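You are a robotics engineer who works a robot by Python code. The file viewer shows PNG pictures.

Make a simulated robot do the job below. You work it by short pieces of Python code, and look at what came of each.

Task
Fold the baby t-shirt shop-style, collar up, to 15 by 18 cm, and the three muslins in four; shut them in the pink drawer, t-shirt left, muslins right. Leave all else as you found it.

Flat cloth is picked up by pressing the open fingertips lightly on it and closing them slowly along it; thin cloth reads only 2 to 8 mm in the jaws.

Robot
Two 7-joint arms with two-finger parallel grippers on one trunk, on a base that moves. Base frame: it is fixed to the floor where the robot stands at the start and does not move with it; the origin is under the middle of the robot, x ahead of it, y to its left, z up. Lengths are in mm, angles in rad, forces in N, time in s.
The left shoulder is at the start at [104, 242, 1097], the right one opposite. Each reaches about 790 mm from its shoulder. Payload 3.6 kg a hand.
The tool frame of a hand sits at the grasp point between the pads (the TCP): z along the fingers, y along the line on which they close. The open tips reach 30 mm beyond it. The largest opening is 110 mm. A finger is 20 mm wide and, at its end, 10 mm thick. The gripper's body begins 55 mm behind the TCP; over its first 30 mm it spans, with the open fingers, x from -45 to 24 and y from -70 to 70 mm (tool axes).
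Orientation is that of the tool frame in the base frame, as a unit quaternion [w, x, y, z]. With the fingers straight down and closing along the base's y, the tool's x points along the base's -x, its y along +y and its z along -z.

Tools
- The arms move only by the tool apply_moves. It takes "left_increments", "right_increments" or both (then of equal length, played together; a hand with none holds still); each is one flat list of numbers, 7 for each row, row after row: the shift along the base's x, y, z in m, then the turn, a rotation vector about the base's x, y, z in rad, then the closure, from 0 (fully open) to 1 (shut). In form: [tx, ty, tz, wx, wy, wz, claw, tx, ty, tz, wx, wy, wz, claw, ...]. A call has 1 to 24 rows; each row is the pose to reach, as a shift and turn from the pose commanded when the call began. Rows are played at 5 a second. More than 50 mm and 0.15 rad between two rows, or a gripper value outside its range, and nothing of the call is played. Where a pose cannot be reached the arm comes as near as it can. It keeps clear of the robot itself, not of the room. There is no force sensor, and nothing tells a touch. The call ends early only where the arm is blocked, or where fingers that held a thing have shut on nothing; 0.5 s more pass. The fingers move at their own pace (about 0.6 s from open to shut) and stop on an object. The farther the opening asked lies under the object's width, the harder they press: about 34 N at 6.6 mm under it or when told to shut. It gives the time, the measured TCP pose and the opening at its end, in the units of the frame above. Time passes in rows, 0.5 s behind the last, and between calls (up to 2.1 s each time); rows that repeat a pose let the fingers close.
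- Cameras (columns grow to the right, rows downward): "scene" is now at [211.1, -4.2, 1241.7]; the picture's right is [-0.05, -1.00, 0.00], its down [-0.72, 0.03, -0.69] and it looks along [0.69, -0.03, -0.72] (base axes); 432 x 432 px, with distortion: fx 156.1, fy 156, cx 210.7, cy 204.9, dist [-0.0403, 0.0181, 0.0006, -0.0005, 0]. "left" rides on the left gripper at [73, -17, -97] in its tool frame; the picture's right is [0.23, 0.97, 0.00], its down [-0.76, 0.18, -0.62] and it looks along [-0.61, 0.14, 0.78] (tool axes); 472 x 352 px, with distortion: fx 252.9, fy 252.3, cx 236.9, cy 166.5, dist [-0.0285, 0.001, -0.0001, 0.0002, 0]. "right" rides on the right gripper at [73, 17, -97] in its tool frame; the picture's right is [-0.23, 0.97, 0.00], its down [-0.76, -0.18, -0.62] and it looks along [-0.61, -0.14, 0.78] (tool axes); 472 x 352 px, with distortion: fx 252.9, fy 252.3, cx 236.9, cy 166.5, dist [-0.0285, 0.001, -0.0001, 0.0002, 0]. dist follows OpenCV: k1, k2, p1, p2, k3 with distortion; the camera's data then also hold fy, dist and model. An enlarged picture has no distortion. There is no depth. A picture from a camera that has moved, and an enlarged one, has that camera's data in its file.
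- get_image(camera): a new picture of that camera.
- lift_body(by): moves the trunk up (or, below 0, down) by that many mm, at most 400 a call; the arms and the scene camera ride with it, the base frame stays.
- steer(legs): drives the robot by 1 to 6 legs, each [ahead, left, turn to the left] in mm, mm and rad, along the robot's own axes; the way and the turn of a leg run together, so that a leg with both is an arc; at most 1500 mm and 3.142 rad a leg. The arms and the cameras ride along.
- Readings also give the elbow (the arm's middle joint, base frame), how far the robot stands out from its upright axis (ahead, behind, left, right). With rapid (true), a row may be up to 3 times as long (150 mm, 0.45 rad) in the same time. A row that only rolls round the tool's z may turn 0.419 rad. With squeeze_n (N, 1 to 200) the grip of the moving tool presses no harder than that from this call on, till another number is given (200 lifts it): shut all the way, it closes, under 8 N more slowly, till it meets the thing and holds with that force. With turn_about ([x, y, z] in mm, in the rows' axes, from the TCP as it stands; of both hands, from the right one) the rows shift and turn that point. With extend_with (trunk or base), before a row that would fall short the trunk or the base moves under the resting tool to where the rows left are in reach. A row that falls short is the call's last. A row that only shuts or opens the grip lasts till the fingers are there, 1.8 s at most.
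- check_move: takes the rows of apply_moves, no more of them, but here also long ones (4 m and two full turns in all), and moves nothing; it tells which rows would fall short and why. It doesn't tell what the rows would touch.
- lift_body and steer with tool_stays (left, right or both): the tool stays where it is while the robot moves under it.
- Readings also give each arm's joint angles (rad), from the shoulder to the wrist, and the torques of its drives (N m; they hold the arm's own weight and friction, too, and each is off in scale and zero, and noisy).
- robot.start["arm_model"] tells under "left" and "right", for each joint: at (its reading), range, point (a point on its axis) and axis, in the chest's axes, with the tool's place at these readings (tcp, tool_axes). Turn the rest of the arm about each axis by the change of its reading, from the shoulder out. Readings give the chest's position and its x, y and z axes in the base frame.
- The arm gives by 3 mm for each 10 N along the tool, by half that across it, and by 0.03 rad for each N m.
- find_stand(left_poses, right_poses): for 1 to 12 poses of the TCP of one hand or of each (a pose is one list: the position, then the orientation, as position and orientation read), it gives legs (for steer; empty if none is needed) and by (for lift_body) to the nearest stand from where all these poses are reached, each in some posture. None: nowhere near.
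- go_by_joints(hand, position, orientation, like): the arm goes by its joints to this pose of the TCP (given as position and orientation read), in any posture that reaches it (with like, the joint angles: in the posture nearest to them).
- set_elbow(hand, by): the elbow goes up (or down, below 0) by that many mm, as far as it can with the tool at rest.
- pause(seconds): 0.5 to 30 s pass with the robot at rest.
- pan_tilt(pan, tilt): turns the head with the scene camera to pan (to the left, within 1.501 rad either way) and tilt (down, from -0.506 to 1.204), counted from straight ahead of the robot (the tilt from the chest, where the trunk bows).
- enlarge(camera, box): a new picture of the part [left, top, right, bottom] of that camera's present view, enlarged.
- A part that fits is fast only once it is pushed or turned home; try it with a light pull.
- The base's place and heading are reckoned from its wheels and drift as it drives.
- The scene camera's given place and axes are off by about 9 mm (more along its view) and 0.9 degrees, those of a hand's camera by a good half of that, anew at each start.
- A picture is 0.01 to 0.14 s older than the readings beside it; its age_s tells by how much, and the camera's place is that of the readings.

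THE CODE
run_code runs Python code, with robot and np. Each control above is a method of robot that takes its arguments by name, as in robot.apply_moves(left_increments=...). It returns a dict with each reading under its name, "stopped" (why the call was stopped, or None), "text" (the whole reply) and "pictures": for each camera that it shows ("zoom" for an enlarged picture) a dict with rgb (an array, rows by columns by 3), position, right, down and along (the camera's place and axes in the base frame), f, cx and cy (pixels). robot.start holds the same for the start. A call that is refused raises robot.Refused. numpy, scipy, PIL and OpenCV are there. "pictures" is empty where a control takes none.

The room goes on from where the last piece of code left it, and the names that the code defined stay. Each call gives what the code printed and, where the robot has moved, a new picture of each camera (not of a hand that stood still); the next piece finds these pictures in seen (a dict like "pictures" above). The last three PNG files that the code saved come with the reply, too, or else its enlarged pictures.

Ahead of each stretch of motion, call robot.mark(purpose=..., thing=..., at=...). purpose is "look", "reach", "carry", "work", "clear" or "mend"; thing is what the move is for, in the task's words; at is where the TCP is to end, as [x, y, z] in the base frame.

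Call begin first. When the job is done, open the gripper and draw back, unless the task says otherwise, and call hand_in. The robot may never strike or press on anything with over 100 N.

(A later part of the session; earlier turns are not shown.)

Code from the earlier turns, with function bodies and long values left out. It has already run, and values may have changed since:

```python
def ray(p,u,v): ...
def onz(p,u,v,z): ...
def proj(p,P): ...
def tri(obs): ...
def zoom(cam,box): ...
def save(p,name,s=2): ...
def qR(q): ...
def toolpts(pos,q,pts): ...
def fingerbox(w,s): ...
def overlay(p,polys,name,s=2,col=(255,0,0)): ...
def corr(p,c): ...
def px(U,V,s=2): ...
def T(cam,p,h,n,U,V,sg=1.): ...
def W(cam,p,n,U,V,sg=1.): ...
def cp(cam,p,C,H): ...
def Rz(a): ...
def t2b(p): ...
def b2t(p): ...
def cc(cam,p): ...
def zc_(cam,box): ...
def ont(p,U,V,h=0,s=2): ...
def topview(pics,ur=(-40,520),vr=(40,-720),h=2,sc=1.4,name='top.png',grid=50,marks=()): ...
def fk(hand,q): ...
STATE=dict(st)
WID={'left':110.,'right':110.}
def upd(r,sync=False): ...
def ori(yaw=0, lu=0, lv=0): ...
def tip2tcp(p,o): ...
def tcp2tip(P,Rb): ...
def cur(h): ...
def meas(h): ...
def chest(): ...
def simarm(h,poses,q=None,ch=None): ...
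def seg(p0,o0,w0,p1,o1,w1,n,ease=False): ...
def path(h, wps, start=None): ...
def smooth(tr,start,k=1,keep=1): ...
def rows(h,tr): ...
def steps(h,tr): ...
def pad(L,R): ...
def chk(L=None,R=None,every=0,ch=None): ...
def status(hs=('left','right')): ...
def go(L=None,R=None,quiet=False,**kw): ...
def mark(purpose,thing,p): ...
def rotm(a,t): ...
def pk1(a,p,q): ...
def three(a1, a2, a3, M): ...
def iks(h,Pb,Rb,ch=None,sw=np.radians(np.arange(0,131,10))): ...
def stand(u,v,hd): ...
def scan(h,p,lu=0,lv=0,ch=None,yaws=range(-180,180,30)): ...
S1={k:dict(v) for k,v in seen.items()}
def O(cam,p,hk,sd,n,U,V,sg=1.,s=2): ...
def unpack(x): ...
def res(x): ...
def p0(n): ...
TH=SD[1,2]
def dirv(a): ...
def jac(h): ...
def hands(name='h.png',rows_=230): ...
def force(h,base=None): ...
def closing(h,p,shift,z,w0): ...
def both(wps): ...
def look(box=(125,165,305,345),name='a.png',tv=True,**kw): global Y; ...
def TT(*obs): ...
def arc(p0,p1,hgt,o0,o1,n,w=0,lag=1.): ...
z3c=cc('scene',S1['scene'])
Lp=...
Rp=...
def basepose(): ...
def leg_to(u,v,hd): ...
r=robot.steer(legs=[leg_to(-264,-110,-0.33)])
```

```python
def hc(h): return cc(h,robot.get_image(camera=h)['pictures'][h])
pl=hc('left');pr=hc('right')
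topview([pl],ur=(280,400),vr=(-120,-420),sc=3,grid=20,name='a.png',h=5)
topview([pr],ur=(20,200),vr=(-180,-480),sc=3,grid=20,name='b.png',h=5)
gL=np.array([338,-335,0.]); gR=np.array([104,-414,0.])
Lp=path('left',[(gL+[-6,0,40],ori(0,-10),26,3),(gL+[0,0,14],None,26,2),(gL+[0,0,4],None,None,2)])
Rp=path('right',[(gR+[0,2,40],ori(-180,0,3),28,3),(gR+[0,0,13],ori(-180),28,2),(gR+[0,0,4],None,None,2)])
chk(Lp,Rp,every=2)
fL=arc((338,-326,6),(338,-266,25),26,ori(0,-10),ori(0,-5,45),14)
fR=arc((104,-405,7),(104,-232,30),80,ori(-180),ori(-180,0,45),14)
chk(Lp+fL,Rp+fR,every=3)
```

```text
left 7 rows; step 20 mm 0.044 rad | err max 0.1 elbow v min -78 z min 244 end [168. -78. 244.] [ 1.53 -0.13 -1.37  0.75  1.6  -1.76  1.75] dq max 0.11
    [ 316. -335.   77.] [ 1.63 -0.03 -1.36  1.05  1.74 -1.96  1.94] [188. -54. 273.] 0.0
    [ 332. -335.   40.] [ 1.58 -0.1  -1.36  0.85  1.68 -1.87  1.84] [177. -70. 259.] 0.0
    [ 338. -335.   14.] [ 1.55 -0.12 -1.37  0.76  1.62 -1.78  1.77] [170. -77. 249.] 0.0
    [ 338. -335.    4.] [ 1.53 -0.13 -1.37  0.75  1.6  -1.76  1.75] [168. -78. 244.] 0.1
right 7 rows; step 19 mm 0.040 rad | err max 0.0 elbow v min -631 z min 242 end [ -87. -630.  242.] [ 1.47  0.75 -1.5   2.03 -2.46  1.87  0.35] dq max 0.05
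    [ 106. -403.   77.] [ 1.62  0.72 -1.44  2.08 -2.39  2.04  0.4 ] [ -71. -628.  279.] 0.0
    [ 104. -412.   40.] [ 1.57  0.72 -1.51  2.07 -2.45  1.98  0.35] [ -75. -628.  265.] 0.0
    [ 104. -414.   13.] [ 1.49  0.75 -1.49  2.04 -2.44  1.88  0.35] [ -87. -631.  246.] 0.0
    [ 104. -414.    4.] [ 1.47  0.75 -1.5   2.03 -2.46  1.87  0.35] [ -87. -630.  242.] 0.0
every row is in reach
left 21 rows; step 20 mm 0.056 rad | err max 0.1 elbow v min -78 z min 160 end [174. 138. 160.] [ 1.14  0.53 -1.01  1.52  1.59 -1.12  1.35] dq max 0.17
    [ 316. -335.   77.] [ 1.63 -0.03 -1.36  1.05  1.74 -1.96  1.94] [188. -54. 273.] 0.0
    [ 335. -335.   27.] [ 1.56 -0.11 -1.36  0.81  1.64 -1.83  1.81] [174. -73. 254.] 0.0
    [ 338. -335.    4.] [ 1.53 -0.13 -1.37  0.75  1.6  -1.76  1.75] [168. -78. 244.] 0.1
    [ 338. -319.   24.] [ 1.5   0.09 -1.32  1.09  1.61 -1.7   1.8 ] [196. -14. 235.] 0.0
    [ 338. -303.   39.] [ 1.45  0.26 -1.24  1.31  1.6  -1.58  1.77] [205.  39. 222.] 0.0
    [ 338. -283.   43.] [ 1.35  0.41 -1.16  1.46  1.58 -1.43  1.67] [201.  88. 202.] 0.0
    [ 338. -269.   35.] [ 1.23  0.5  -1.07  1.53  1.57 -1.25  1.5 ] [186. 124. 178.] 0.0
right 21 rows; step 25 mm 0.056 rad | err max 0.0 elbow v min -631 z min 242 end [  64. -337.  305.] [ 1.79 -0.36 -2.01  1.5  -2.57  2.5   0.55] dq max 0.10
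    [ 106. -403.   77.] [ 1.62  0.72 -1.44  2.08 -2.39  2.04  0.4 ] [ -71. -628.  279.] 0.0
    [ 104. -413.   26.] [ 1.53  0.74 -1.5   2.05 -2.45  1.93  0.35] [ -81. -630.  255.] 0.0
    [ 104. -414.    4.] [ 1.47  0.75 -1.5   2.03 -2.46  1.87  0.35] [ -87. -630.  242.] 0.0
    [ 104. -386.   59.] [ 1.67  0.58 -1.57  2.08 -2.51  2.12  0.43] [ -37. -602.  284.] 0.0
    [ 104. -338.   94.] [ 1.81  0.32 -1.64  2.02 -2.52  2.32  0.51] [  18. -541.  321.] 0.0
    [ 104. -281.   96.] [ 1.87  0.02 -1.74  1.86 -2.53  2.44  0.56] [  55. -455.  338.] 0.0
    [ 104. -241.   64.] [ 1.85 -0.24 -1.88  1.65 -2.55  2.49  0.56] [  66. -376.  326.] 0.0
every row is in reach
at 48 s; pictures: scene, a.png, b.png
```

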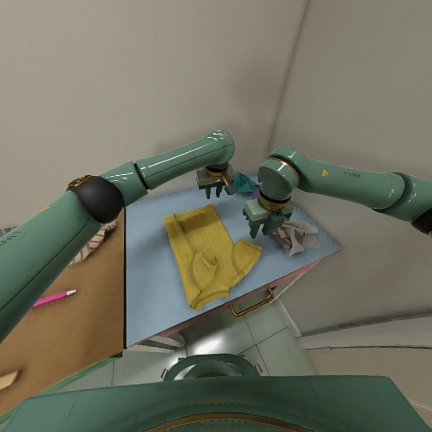

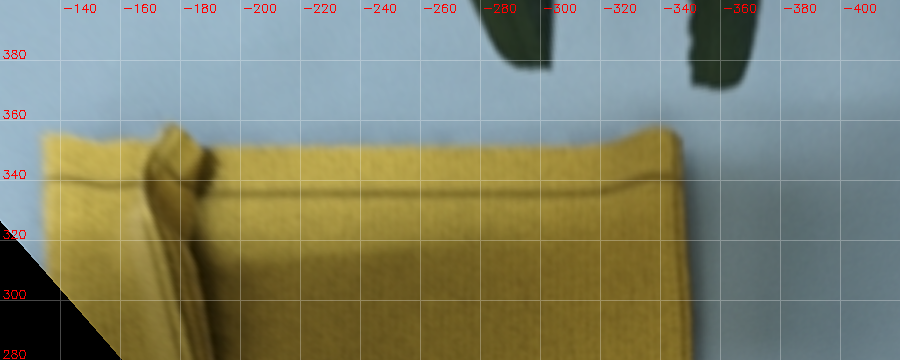

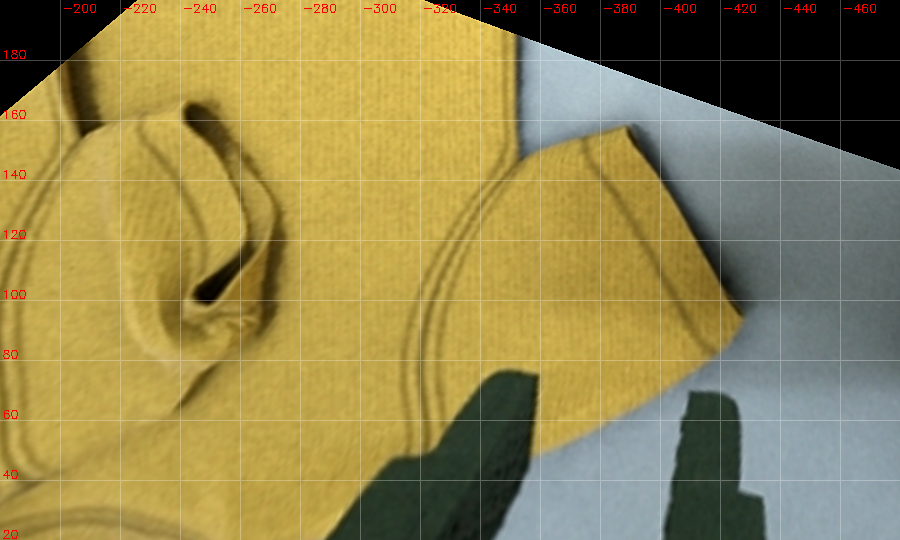

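```python
gL=np.array([338,-333.5,0.]); gR=np.array([99,-411,0.])
mark('reach','baby t-shirt',gR)
r=robot.set_elbow(hand='right',by=-55); upd(r); status(['right'])
Lp=path('left',[(gL+[-6,0,40],ori(0,-8),26,3),(gL+[0,0,14],None,26,2),(gL+[0,0,4],None,None,2)])
Rp=path('right',[(gR+[0,2,40],ori(-180,0,3),28,3),(gR+[0,0,13],ori(-180),28,2),(gR+[0,0,4],None,None,2)])
chk(Lp,Rp)
r=go(Lp,Rp); hands(rows_=240)
```

```text
right tip [ 106.3 -398.8   94.4] d [-0.2 -0.3 -0.5] rot 0.004 w 28.1 elb [ -68. -615.  233.] q [ 1.42  0.66 -1.13  2.09 -2.67  2.4   0.2 ] tq [14.1  1.4  3.8  1.4  0.  -0.1  0.1]
left 7 rows; step 20 mm 0.051 rad | err max 0.1 elbow v min -81 z min 246 end [167. -81. 246.] [ 1.54 -0.14 -1.36  0.7   1.63 -1.77  1.72] dq max 0.13
right 7 rows; step 19 mm 0.040 rad | err max 0.0 elbow v min -617 z min 186 end [-102. -616.  186.] [ 1.21  0.7  -1.19  2.05 -2.75  2.17  0.13] dq max 0.05
every row is in reach
t 50.7
left tip [ 337.9 -333.8    6.4] d [-0.1 -0.3  2.4] rot 0.005 w 25.2 elb [166. -82. 247.] q [ 1.54 -0.14 -1.35  0.7   1.63 -1.77  1.71] tq [13.5 -2.2  3.2  1.   0.2  0.1 -0.2]
right tip [  99.4 -411.2    7.3] d [ 0.4 -0.2  3.3] rot 0.008 w 28.1 elb [ -96. -625.  213.] q [ 1.33  0.74 -1.33  2.06 -2.6   2.03  0.25] tq [ 9.5  1.3  2.4  1.7  0.  -0.1  0.1]
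at 51 s; pictures: scene, right, left, h.png
```

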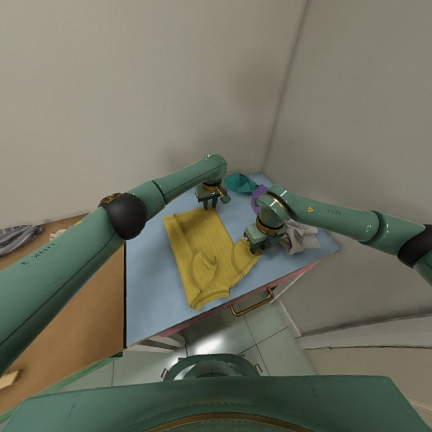

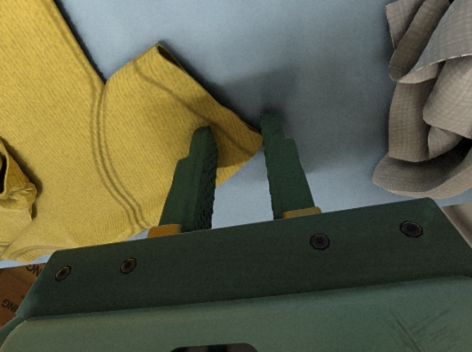

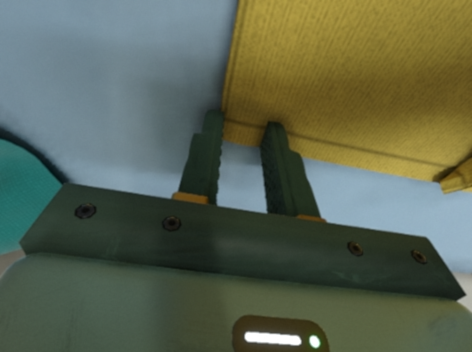

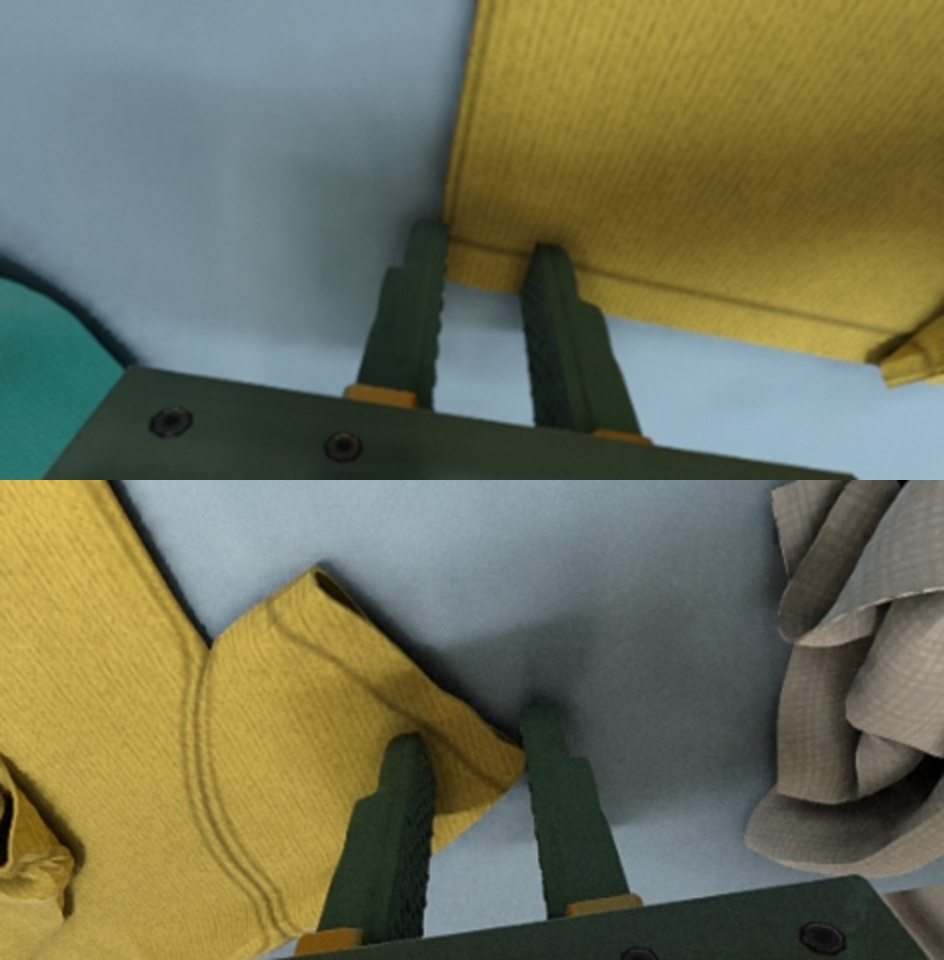

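```python
mark('work','baby t-shirt',(104,-232,30))
r=go(closing('left',gL,[0,9,0],3.3,26),closing('right',gR,[0,9,0],4,28))
if min(STATE['left_width'],STATE['right_width'])>1:
    fL=arc((338,-324.5,7),(338,-268,25),26,ori(0,-8),ori(0,-3,45),14)
    fR=arc((99,-402,8),(96,-232,30),78,ori(-180),ori(-180,0,45),14)
    r=go(fL,fR)
look(box=(110,170,310,370)); hands(rows_=240)
```

```text
t 52.1
left tip [ 337.2 -326.5    6.7] d [-0.8 -2.   3.4] rot 0.008 w 2.2 elb [174. -68. 243.] q [ 1.53 -0.09 -1.36  0.79  1.63 -1.79  1.76] tq [13.3  0.1  2.9 -0.4 -0.2 -0.3 -0.2]
right tip [  98.9 -402.4    7.2] d [-0.1 -0.4  3.2] rot 0.005 w 3.7 elb [ -91. -621.  211.] q [ 1.33  0.71 -1.33  2.06 -2.61  2.04  0.27] tq [10.   0.5  1.8  2.4  0.2 -0.1  0.1]
t 56.0
left tip [ 338.  -268.1   25.3] d [ 0.  -0.1  0.3] rot 0.005 w 1.9 elb [173. 132. 157.] q [ 1.14  0.52 -0.98  1.5   1.63 -1.16  1.34] tq [16.   0.5  7.   3.   0.3  0.7 -0.1]
right tip [  95.6 -231.8   30. ] d [-0.4  0.2 -0. ] rot 0.007 w 2.2 elb [  64. -330.  323.] q [ 1.86 -0.39 -2.05  1.54 -2.38  2.35  0.69] tq [11.8  0.4  3.1 -1.1 -0.1  0.3  0.2]
at 56 s; pictures: scene, right, left, a.png, top.png, h.png
```

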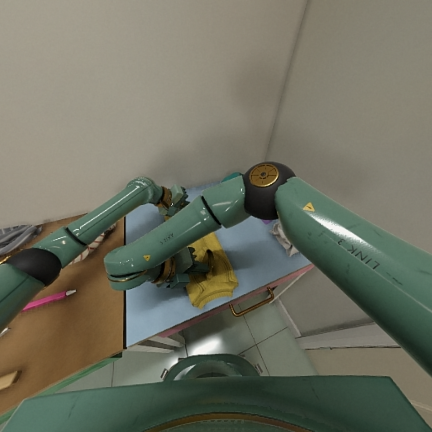

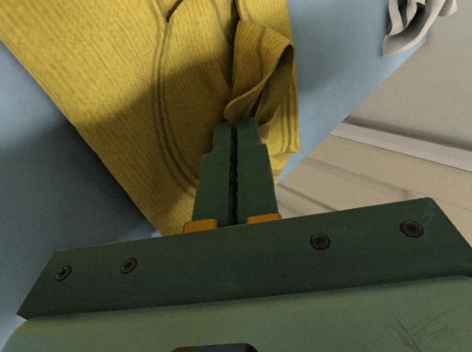

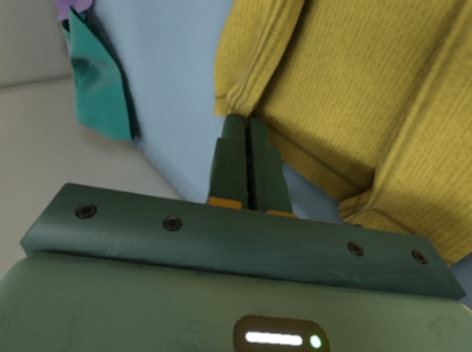

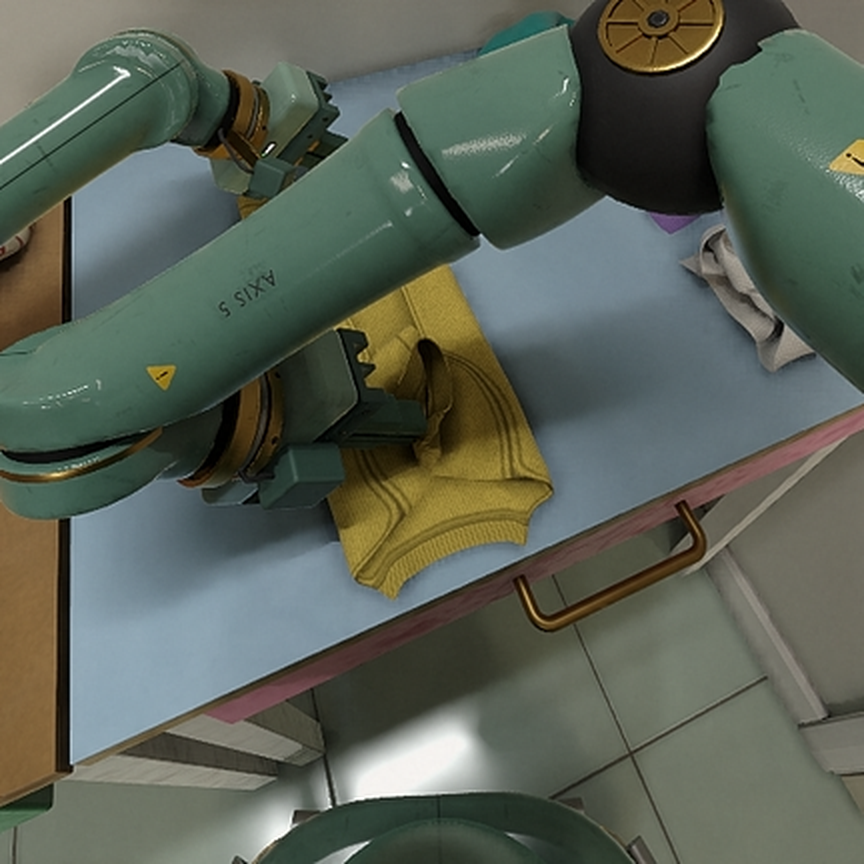

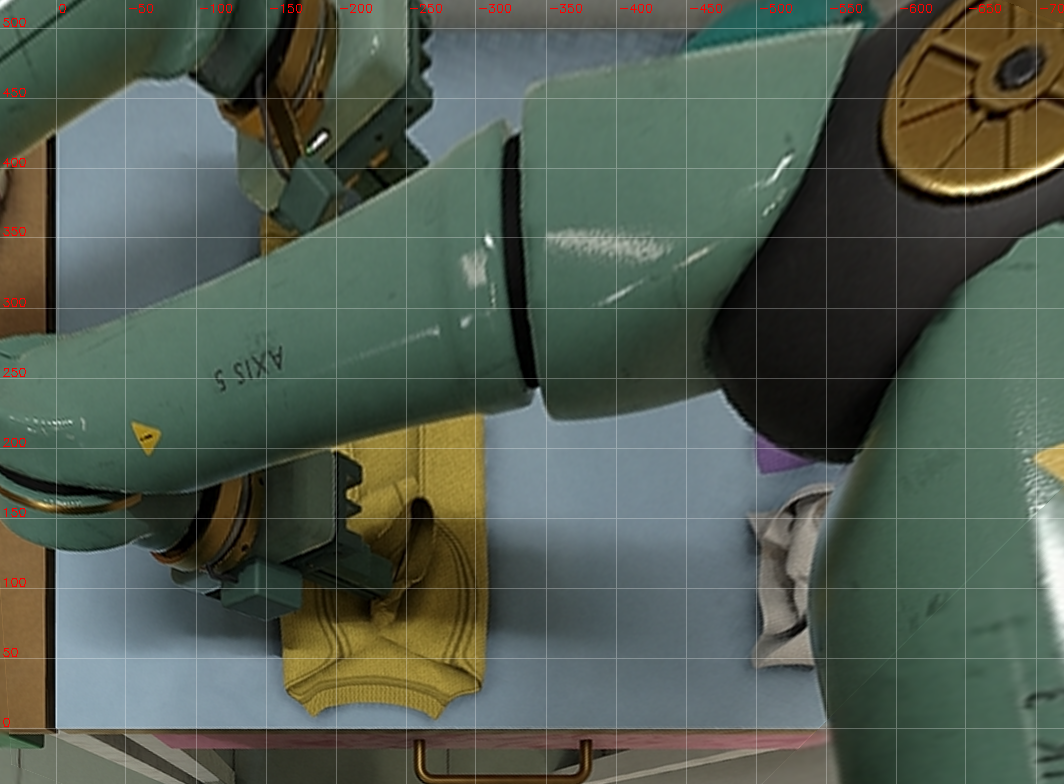

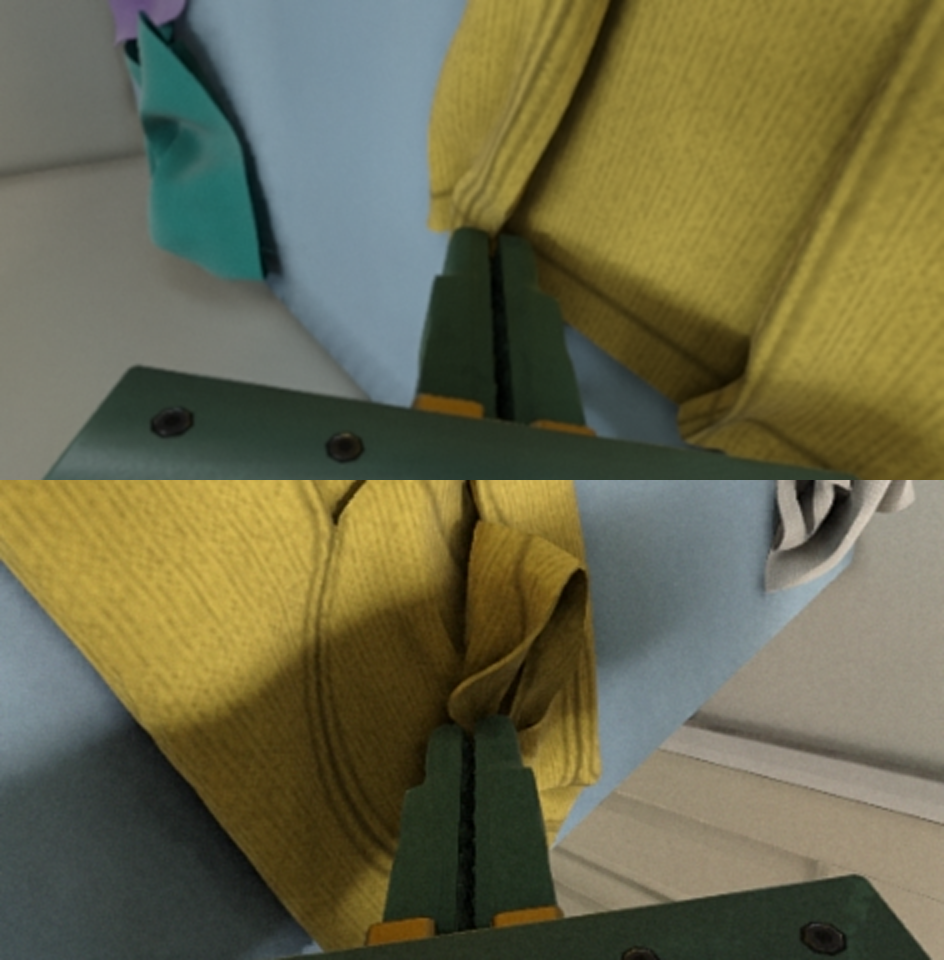

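```python
pl=hc('left');pr=hc('right')
for h in (6,10,15): print(h,ont(pl,430,230,h),ont(pl,430,130,h),ont(pl,466,2,h),ont(pl,680,410,h))
print(TT((Y,430,340),(pr,584,570-480)),TT((Y,553,492),(pr,598,780-480)))
ys=zc_('scene',[180,240,250,310]); save(ys,'a.png')
```

```text
6 [ 356.  -311.9    6. ] [ 320.1 -319.8    6. ] [ 279.4 -312.7    6. ] [ 353.4 -201.7    6. ]
10 [ 352.7 -307.9   10. ] [ 318.  -315.6   10. ] [ 278.7 -308.7   10. ] [ 350.2 -201.3   10. ]
15 [ 348.5 -303.    15. ] [ 315.4 -310.3   15. ] [ 277.7 -303.7   15. ] [ 346.2 -200.9   15. ]
(array([ 137.2, -257.6,   54.5]), [2.8, 2.8]) (array([  27.6, -304.5,   13.2]), [4.9, 4.9])
at 56 s; pictures: a.png
```

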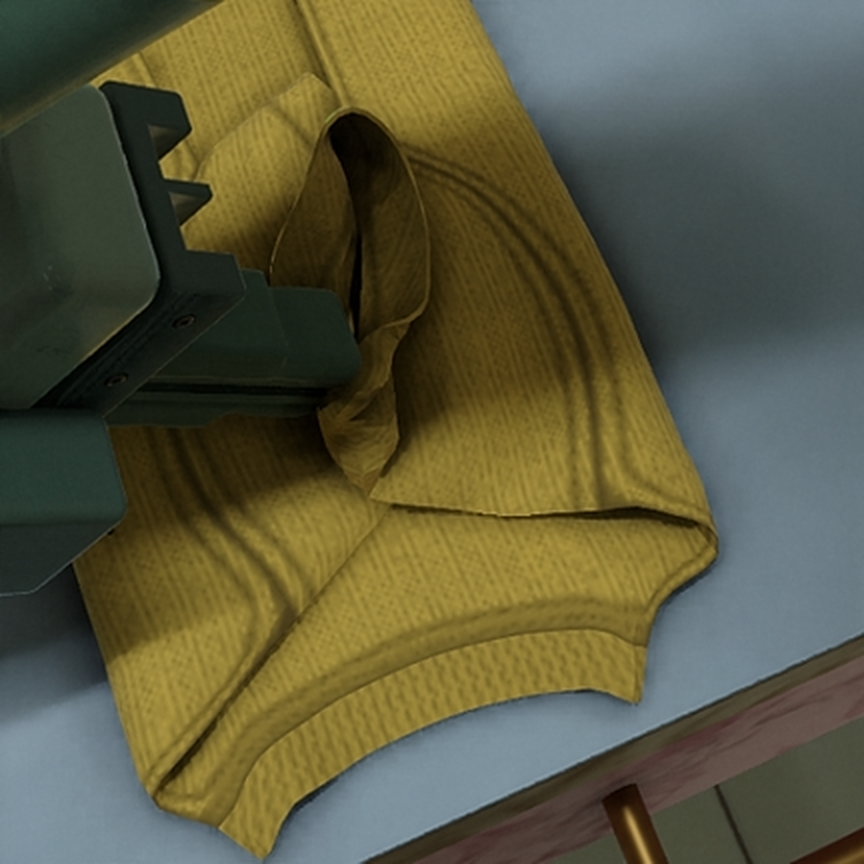

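```python
mark('work','baby t-shirt',(96,-222,28))
Lp=path('left',[((338,-246,23),None,None,3),((338,-246,23),None,22,1),((338,-244,23),None,22,2),((336,-220,24),ori(0,-3,38),None,2),((320,-190,75),ori(0,0,15),26,4),((290,-150,100),ori(0,0,0),26,3)])
Rp=path('right',[((96,-221,29),ori(-180,0,50),None,3),((96,-221,29),None,22,1),((96,-219,29),None,22,2),((96,-188,29),ori(-180,0,42),None,2),((96,-190,80),ori(-170,0,22),28,4),((100,-260,100),ori(-150,0,8),28,3)])
chk(Lp,Rp)
r=go(Lp,Rp); look(box=(110,170,310,370))
```

```text
left 15 rows; step 17 mm 0.101 rad | err max 0.1 elbow v min 129 z min 157 end [220. 129. 291.] [ 1.68  0.57 -1.4   1.68  2.18 -2.07  2.13] dq max 0.13
right 15 rows; step 27 mm 0.142 rad | err max 61.7 elbow v min -506 z min 267 end [  32. -506.  268.] [ 1.62  0.2  -1.41  1.99 -2.64  2.43 -0.03] dq max 0.28
right hand would fall short: row 5, 6, 7 (row 5: joint 2, 5 at its end (1 is at the shoulder); short by 3.0 mm and 0.017 rad; another posture of the arm reaches the last pose; with extend_with the robot looks for a place from which the rows are in reach)
STOPPED None t: 57.1
left_position: [865.8, 124.0, 818.4]
left_orientation: [0.083, -0.136, 0.914, -0.374]
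left_width: 21.8
left_joint angles: [1.107, 0.574, -0.965, 1.539, 1.653, -1.159, 1.316]
left_joint torques: [15.23, 1.12, 6.66, 2.65, 0.24, 0.61, -0.1]
left_elbow: [596.9, 436.0, 932.0]
right_position: [627.7, 76.9, 822.7]
right_orientation: [0.411, 0.9, 0.135, 0.059]
right_width: 22.2
right_joint angles: [1.709, -0.407, -1.988, 1.447, -2.862, 2.787, 0.318]
right_joint torques: [12.09, -0.84, 3.23, 0.22, 0.03, 0.07, 0.19]
right_elbow: [629.0, -50.2, 1057.0]
right hand out of reach, approached as far as the arm can: row 5 (row 5: joint 2, 5 at its end (1 is at the shoulder); short by 3.0 mm and 0.017 rad)
left joints allow a turn about the tool's z of: [4.189, -1.745]
right joints allow a turn about the tool's z of: [2.618, -3.316]
trunk travel left (down, up): [-214.0, 549.0]
robot x, y, heading: [261.1, 57.2, -0.041]
stands out: [640.0, 300.0, 470.0, 310.0]
chest position: [341.4, 55.6, 1100.8]
chest axes: [[0.971, -0.0401, -0.2358], [0.0412, 0.9992, -0.0001], [0.2356, -0.0096, 0.9718]]
head pan, tilt: [-0.047, 0.805]
left tip [ 337.9 -245.8   23.1] d [ 47.9 -95.8 -76.9] rot 0.786 w 21.8 elb [169. 152. 158.] q [ 1.11  0.57 -0.96  1.54  1.65 -1.16  1.32] tq [15.2  1.1  6.7  2.6  0.2  0.6 -0.1]
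right tip [  94.7 -223.8   29. ] d [ -5.3  36.2 -71. ] rot 0.878 w 22.2 elb [  59. -323.  283.] q [ 1.71 -0.41 -1.99  1.45 -2.86  2.79  0.32] tq [12.1 -0.8  3.2  0.2  0.   0.1  0.2]
Traceback (most recent call last):
  File "code43", line 6, in <module>
    r=go(Lp,Rp); look(box=(110,170,310,370))
  File "code10", line 90, in go
    print('STOPPED',r['stopped'],r['text']); status(); upd(r,True); raise RuntimeError('stopped')
                                                                    ^^^^^^^^^^^^^^^^^^^^^^^^^^^^^
RuntimeError: stopped
at 57 s; pictures: scene, right, left
```

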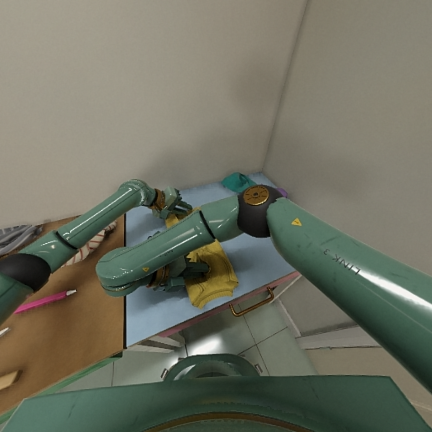

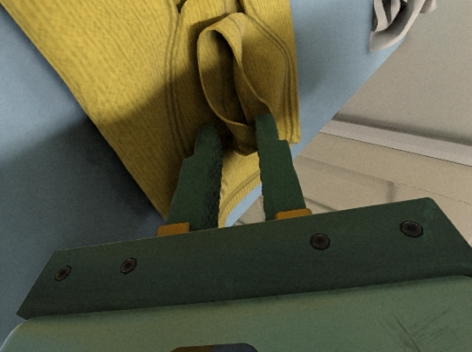

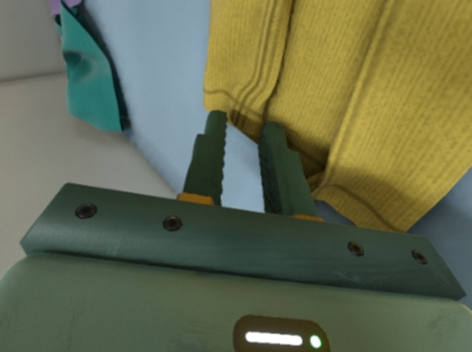

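```python
WID['left']=22;WID['right']=22
def safe(L=None,R=None,vmin=-628,**kw):
    L,R=pad(L,R); n=len(L or R); idx=np.unique(np.linspace(0,n-1,min(n,24)).round().astype(int))
    t=robot.check_move(**{h+'_increments':rows(h,[tr[i] for i in idx]) for h,tr in (('left',L),('right',R)) if tr})['text']
    assert 'every row is in reach' in t,t
    for h,tr in (('left',L),('right',R)):
        if not tr: continue
        a,b=steps(h,tr); assert (a<50 and b<.15) or kw.get('rapid'),(h,a,b)
        s=simarm(h,[tip2tcp(p,o) for p,o,w in tr]); E=np.array([x[1] for x in s])
        assert E[:,1].min()>vmin and E[:,2].min()>100,(h,E[:,1].min(),E[:,2].min())
    return go(L,R,**kw)
Lp=path('left',[((336,-220,24),ori(0,-3,38),None,3),((320,-190,75),ori(0,0,15),26,4),((290,-150,100),ori(0,0,0),26,4)])
Rp=path('right',[((96,-195,27),ori(-180,0,29),None,3),((96,-195,80),ori(-170,0,14),28,4),((100,-270,105),ori(-150,0,0),28,4)])
mark('clear','baby t-shirt',(100,-270,105))
chk(Lp,Rp)
r=safe(Lp,Rp); look(box=(110,170,310,370))
```

```text
left 11 rows; step 16 mm 0.101 rad | err max 0.0 elbow v min 129 z min 163 end [220. 129. 292.] [ 1.68  0.57 -1.41  1.68  2.17 -2.07  2.12] dq max 0.13
right 11 rows; step 22 mm 0.117 rad | err max 0.0 elbow v min -537 z min 255 end [  12. -537.  255.] [ 1.56  0.31 -1.32  2.05 -2.55  2.31 -0.02] dq max 0.11
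every row is in reach
t 60.2
left tip [ 290.6 -148.9   99. ] d [ 0.6  1.1 -1. ] rot 0.005 w 25.2 elb [220. 130. 294.] q [ 1.69  0.57 -1.41  1.68  2.17 -2.06  2.12] tq [15.4 -0.8  6.9  0.1  0.   0.1 -0.1]
right tip [ 100.  -269.5  105.5] d [-0.   0.5  0.5] rot 0.005 w 28.1 elb [  15. -544.  302.] q [ 1.73  0.34 -1.48  2.05 -2.29  2.04  0.17] tq [14.5 -0.   4.   0.  -0.1  0.1  0.2]
at 60 s; pictures: scene, right, left, a.png, top.png
```

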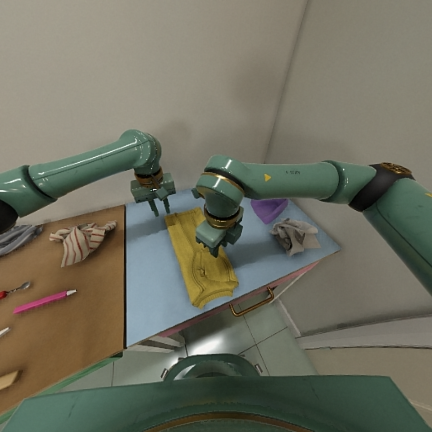

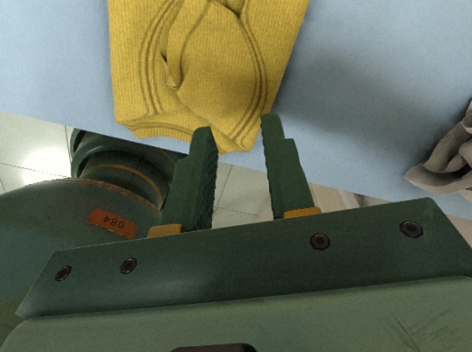

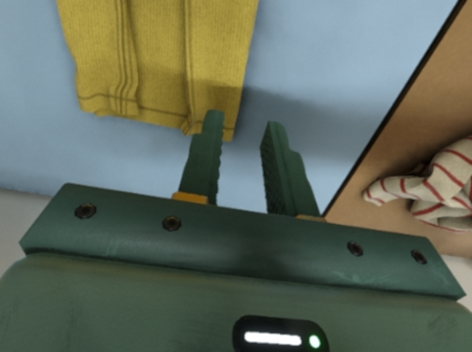

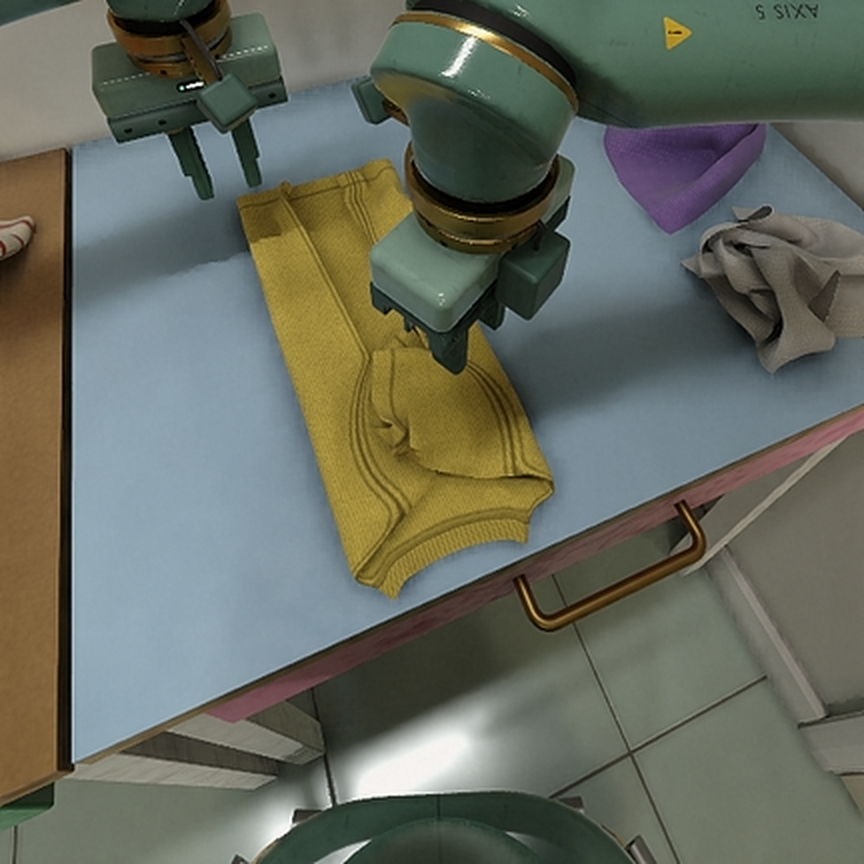

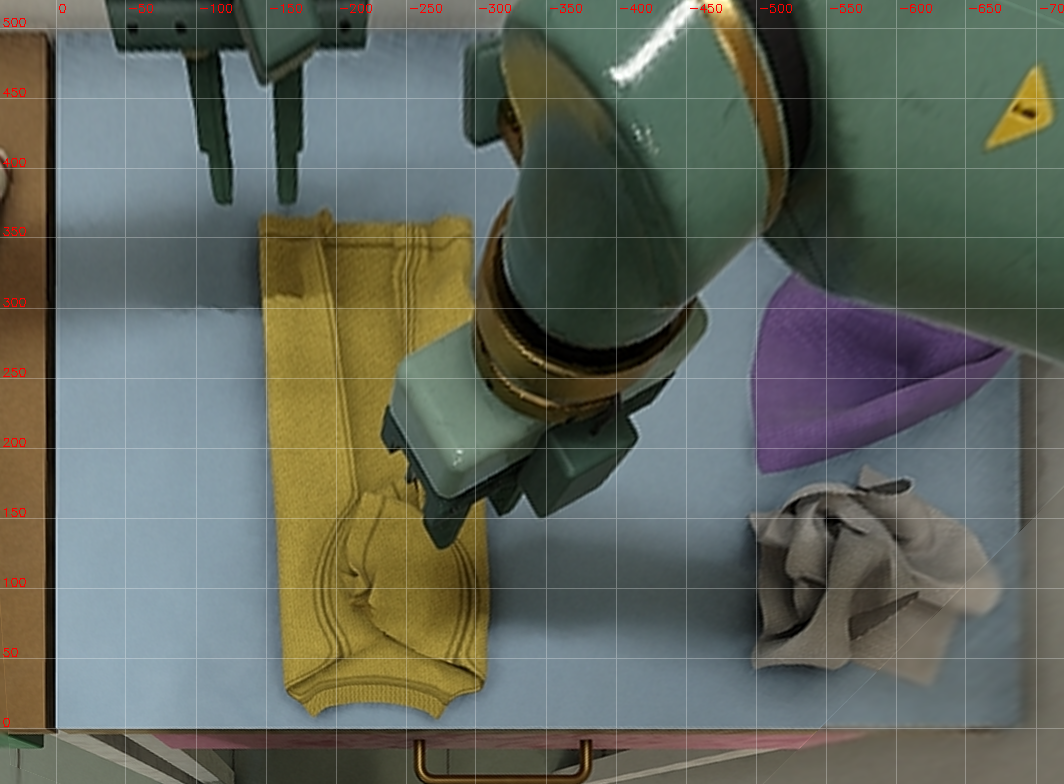

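```python
pr=hc('right')
topview([Y],ur=(-10,110),vr=(-130,-340),sc=4,grid=10,name='a.png',h=6)
topview([pr],ur=(-10,110),vr=(-130,-340),sc=4,grid=10,name='b.png',h=6)
CH=stand(-266,-110,-0.19)
def ride(h,u,v,hd):
    u0,v0,h0=basepose(); p,o=cur(h); return Rz(hd-h0).apply(p-[u0,v0,0])+[u,v,0],Rz(hd-h0)*o,WID[h]
sL=ride('left',-266,-110,-0.19); sR=ride('right',-266,-110,-0.19); print(sL[0],sR[0])
gL=np.array([36,-181,0.]); gR=np.array([37,-289,0.])
oL=ori(-90,-5,16); oR=ori(-270,-5,-6)
Lp=path('left',[(gL+[10,15,55],oL,32,14),(gL+[0,0,16],None,None,3),(gL+[0,0,8],None,None,2)],start=sL)
Rp=path('right',[(gR+[5,-5,55],oR,32,14),(gR+[0,0,16],None,None,3),(gR+[0,0,8],None,None,2)],start=sR)
fL=arc(gL+[12,0,10],(330,-168,35),100,oL,ori(-90,14,16),20)
fR=arc(gR+[12,0,10],(330,-276,35),100,oR,ori(-270,10,-6),20)
chk(Lp+fL,Rp+fR,every=3,ch=CH)
```

```text
[285.432 -66.432 100.   ] [ 114.536 -212.358  105.   ]
left 39 rows; step 80 mm 0.124 rad | err max 0.1 elbow v min 88 z min 143 end [172.  88. 206.] [ 1.37  0.19 -0.95  1.03  2.01 -2.1   0.03] dq max 0.11
    [268. -74.  97.] [ 1.66  0.59 -1.4   1.79  2.14 -2.05  2.08] [178. 204. 288.] 0.0
    [217. -95.  87.] [ 1.59  0.59 -1.37  2.01  2.04 -2.04  1.91] [175. 203. 268.] 0.0
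    [ 166. -116.   78.] [ 1.51  0.55 -1.35  2.19  1.95 -2.05  1.74] [173. 194. 245.] 0.0
    [ 114. -138.   68.] [ 1.42  0.48 -1.37  2.32  1.85 -2.07  1.55] [170. 175. 220.] 0.0
    [  63. -159.   58.] [ 1.34  0.39 -1.4   2.41  1.76 -2.1   1.35] [164. 148. 193.] 0.0
    [  39. -176.   29.] [ 1.23  0.33 -1.46  2.39  1.61 -2.1   1.24] [149. 132. 160.] 0.0
    [  36. -181.    8.] [ 1.17  0.32 -1.49  2.35  1.52 -2.08  1.19] [137. 132. 143.] 0.1
    [  63. -180.   57.] [ 1.31  0.35 -1.36  2.33  1.76 -2.06  1.15] [161. 136. 183.] 0.0
    [ 106. -178.   96.] [ 1.4   0.4  -1.23  2.22  1.96 -2.04  1.  ] [172. 148. 212.] 0.0
    [ 167. -176.  119.] [ 1.44  0.42 -1.13  2.01  2.09 -2.06  0.79] [176. 156. 227.] 0.0
    [ 233. -172.  121.] [ 1.45  0.39 -1.07  1.73  2.15 -2.1   0.57] [178. 148. 230.] 0.0
    [ 289. -170.  102.] [ 1.43  0.32 -1.02  1.42  2.14 -2.14  0.35] [179. 127. 226.] 0.0
    [ 323. -168.   65.] [ 1.4   0.23 -0.97  1.15  2.07 -2.13  0.14] [176. 101. 216.] 0.0
right 39 rows; step 52 mm 0.160 rad | err max 3.7 elbow v min -588 z min 170 end [  97. -398.  265.] [ 1.6   0.   -1.33  0.66 -2.41  2.05  1.34] dq max 0.16
    [ 109. -218.  101.] [ 1.69  0.36 -1.46  2.09 -2.32  2.06  0.33] [  70. -506.  290.] 0.0
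    [  94. -236.   91.] [ 1.57  0.44 -1.38  2.19 -2.42  2.12  0.76] [  52. -528.  259.] 0.0
    [  78. -253.   80.] [ 1.44  0.53 -1.3   2.29 -2.53  2.19  1.18] [  29. -547.  229.] 0.0
    [  63. -271.   69.] [ 1.31  0.6  -1.21  2.39 -2.66  2.26  1.59] [   2. -564.  201.] 0.0
    [  47. -288.   59.] [ 1.17  0.67 -1.13  2.48 -2.8   2.33  1.98] [ -28. -577.  177.] 0.0
    [  39. -291.   29.] [ 1.12  0.71 -1.22  2.49 -2.84  2.2   2.21] [ -45. -585.  170.] 0.1
    [  37. -289.    8.] [ 1.13  0.73 -1.31  2.47 -2.84  2.09  2.27] [ -48. -588.  170.] 0.1
    [  64. -288.   57.] [ 1.27  0.68 -1.21  2.4  -2.66  2.2   2.2 ] [ -18. -581.  198.] 0.0
    [ 107. -286.   96.] [ 1.4   0.61 -1.16  2.22 -2.54  2.26  2.09] [  10. -568.  226.] 0.0
    [ 168. -284.  119.] [ 1.52  0.51 -1.18  1.93 -2.47  2.27  1.93] [  37. -547.  253.] 0.0
    [ 233. -280.  121.] [ 1.6   0.39 -1.23  1.59 -2.44  2.24  1.75] [  62. -514.  271.] 0.0
    [ 289. -278.  102.] [ 1.64  0.24 -1.28  1.21 -2.43  2.18  1.57] [  82. -471.  278.] 0.0
    [ 323. -276.   65.] [ 1.63  0.09 -1.32  0.85 -2.41  2.1   1.41] [  95. -424.  274.] 0.0
at 60 s; pictures: a.png, b.png
```

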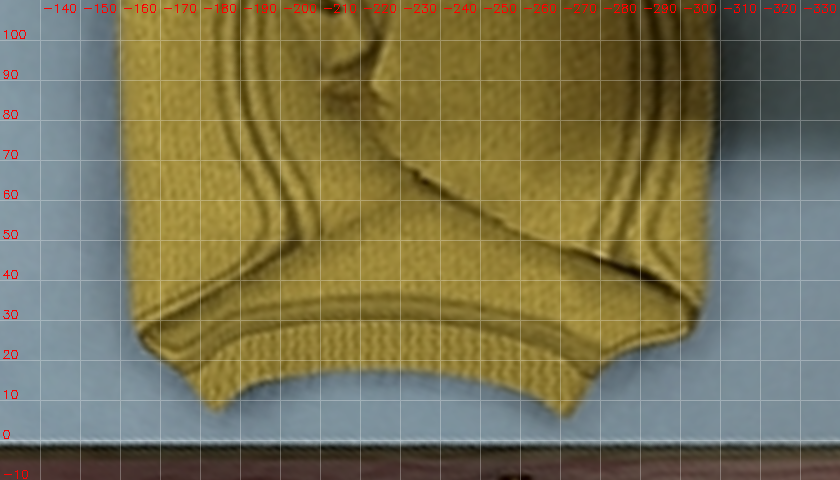

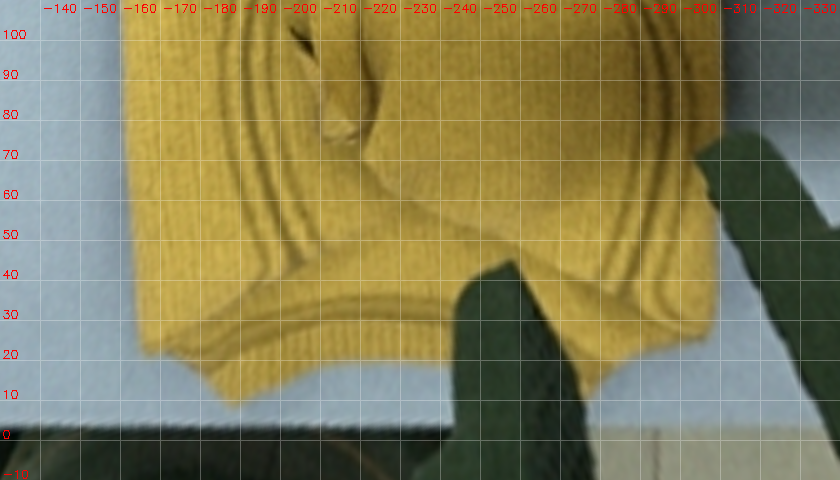

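```python
gL=np.array([35,-180,0.]); gR=np.array([38,-290,0.])
oL=ori(-90,-3,13); oR=ori(-270,-3,-8)
Lp=path('left',[(gL+[12,15,55],oL,32,15),(gL+[0,0,18],None,None,3),(gL+[0,0,7],None,None,2)])
Rp=path('right',[(gR+[10,-3,55],oR,32,15),(gR+[0,0,18],None,None,3),(gR+[0,0,7],None,None,2)])
Lp=smooth(Lp,cur('left')[0],keep=3);Rp=smooth(Rp,cur('right')[0],keep=3)
fL=arc(gL+[12,0,10],(328,-168,35),100,oL,ori(-90,24,18),20)
fR=arc(gR+[12,0,10],(328,-278,35),100,oR,ori(-270,1,-6),20)
chk(Lp,Rp); chk(Lp+fL,Rp+fR,every=4)
```

```text
left 20 rows; step 17 mm 0.106 rad | err max 3.3 elbow v min 102 z min 159 end [177. 107. 159.] [ 1.21  0.45 -1.51  2.44  1.58 -2.08  1.34] dq max 0.08
right 20 rows; step 13 mm 0.140 rad | err max 0.1 elbow v min -576 z min 147 end [ -85. -576.  147.] [ 1.1   0.55 -1.25  2.31 -2.84  2.17  2.06] dq max 0.13
every row is in reach
left 40 rows; step 24 mm 0.106 rad | err max 3.3 elbow v min 93 z min 159 end [202.  93. 207.] [ 1.35  0.42 -0.97  1.07  2.28 -2.14  0.07] dq max 0.10
    [ 274. -151.   97.] [ 1.67  0.59 -1.4   1.76  2.15 -2.05  2.08] [219. 135. 288.] 0.0
    [ 209. -155.   85.] [ 1.58  0.62 -1.37  2.04  2.05 -2.05  1.89] [213. 145. 266.] 0.0
    [ 144. -159.   73.] [ 1.48  0.6  -1.35  2.27  1.95 -2.06  1.69] [208. 143. 241.] 0.0
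    [  79. -163.   61.] [ 1.39  0.54 -1.38  2.45  1.85 -2.09  1.5 ] [201. 127. 213.] 0.0
    [  39. -175.   30.] [ 1.29  0.46 -1.48  2.48  1.69 -2.1   1.38] [189. 106. 179.] 0.0
    [  49. -180.   26.] [ 1.26  0.48 -1.44  2.43  1.68 -2.06  1.29] [185. 114. 174.] 0.0
    [  88. -178.   84.] [ 1.38  0.57 -1.25  2.36  1.97 -1.99  1.11] [201. 136. 216.] 0.0
    [ 166. -175.  119.] [ 1.43  0.64 -1.11  2.09  2.2  -1.99  0.8 ] [203. 157. 236.] 0.0
    [ 251. -171.  117.] [ 1.43  0.61 -1.04  1.7   2.31 -2.07  0.5 ] [205. 148. 236.] 0.0
    [ 313. -169.   79.] [ 1.4   0.5  -1.    1.3   2.32 -2.14  0.24] [207. 116. 223.] 0.0
right 40 rows; step 23 mm 0.140 rad | err max 0.1 elbow v min -576 z min 147 end [  58. -395.  256.] [ 1.55 -0.17 -1.19  0.65 -2.58  1.93  1.37] dq max 0.13
    [  97. -272.  102.] [ 1.7   0.35 -1.46  2.06 -2.32  2.06  0.29] [  11. -548.  292.] 0.0
    [  83. -278.   88.] [ 1.56  0.4  -1.38  2.12 -2.42  2.13  0.79] [  -4. -559.  255.] 0.0
    [  69. -284.   75.] [ 1.41  0.45 -1.28  2.2  -2.55  2.2   1.28] [ -25. -568.  218.] 0.0
    [  55. -290.   62.] [ 1.26  0.49 -1.19  2.28 -2.71  2.28  1.76] [ -51. -573.  182.] 0.0
    [  41. -291.   30.] [ 1.13  0.53 -1.19  2.33 -2.84  2.27  2.02] [ -76. -573.  152.] 0.0
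    [  52. -290.   26.] [ 1.16  0.52 -1.22  2.28 -2.8   2.2   2.04] [ -70. -574.  159.] 0.0
    [  91. -288.   84.] [ 1.34  0.44 -1.15  2.16 -2.67  2.31  1.97] [ -30. -563.  199.] 0.0
    [ 167. -285.  119.] [ 1.49  0.31 -1.15  1.82 -2.6   2.3   1.81] [   7. -536.  239.] 0.0
    [ 252. -281.  117.] [ 1.58  0.14 -1.19  1.37 -2.58  2.21  1.61] [  38. -489.  262.] 0.0
    [ 313. -279.   79.] [ 1.59 -0.06 -1.2   0.89 -2.58  2.05  1.44] [  56. -429.  266.] 0.0
every row is in reach
at 60 s; pictures: scene
```

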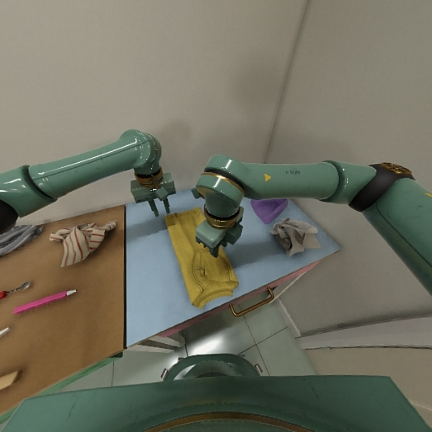

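```python
Lp=path('left',[((170,-125,85),ori(-45,0,6),30,7),(gL+[14,17,55],oL,32,8),(gL+[0,0,18],None,None,3),(gL+[0,0,7],None,None,2)])
Lp=smooth(Lp,cur('left')[0],k=2,keep=3)
mark('reach','baby t-shirt',gL)
r=safe(Lp,Rp); hands(rows_=240); look(box=(150,220,270,340),tv=False)
```

```text
t 64.7
left tip [  35.3 -179.5   10.8] d [0.3 0.5 3.8] rot 0.002 w 31.1 elb [175. 107. 155.] q [ 1.19  0.45 -1.48  2.45  1.61 -2.12  1.35] tq [ 7.4  0.   2.9  0.2  0.2  0.  -0.1]
right tip [  37.7 -289.1    9.3] d [-0.3  0.9  2.3] rot 0.006 w 31.1 elb [ -66. -591.  188.] q [ 1.28  0.58 -1.43  2.32 -2.65  1.95  2.27] tq [9.7 1.3 2.1 2.8 0.  0.1 0.2]
at 65 s; pictures: scene, right, left, h.png, a.png
```

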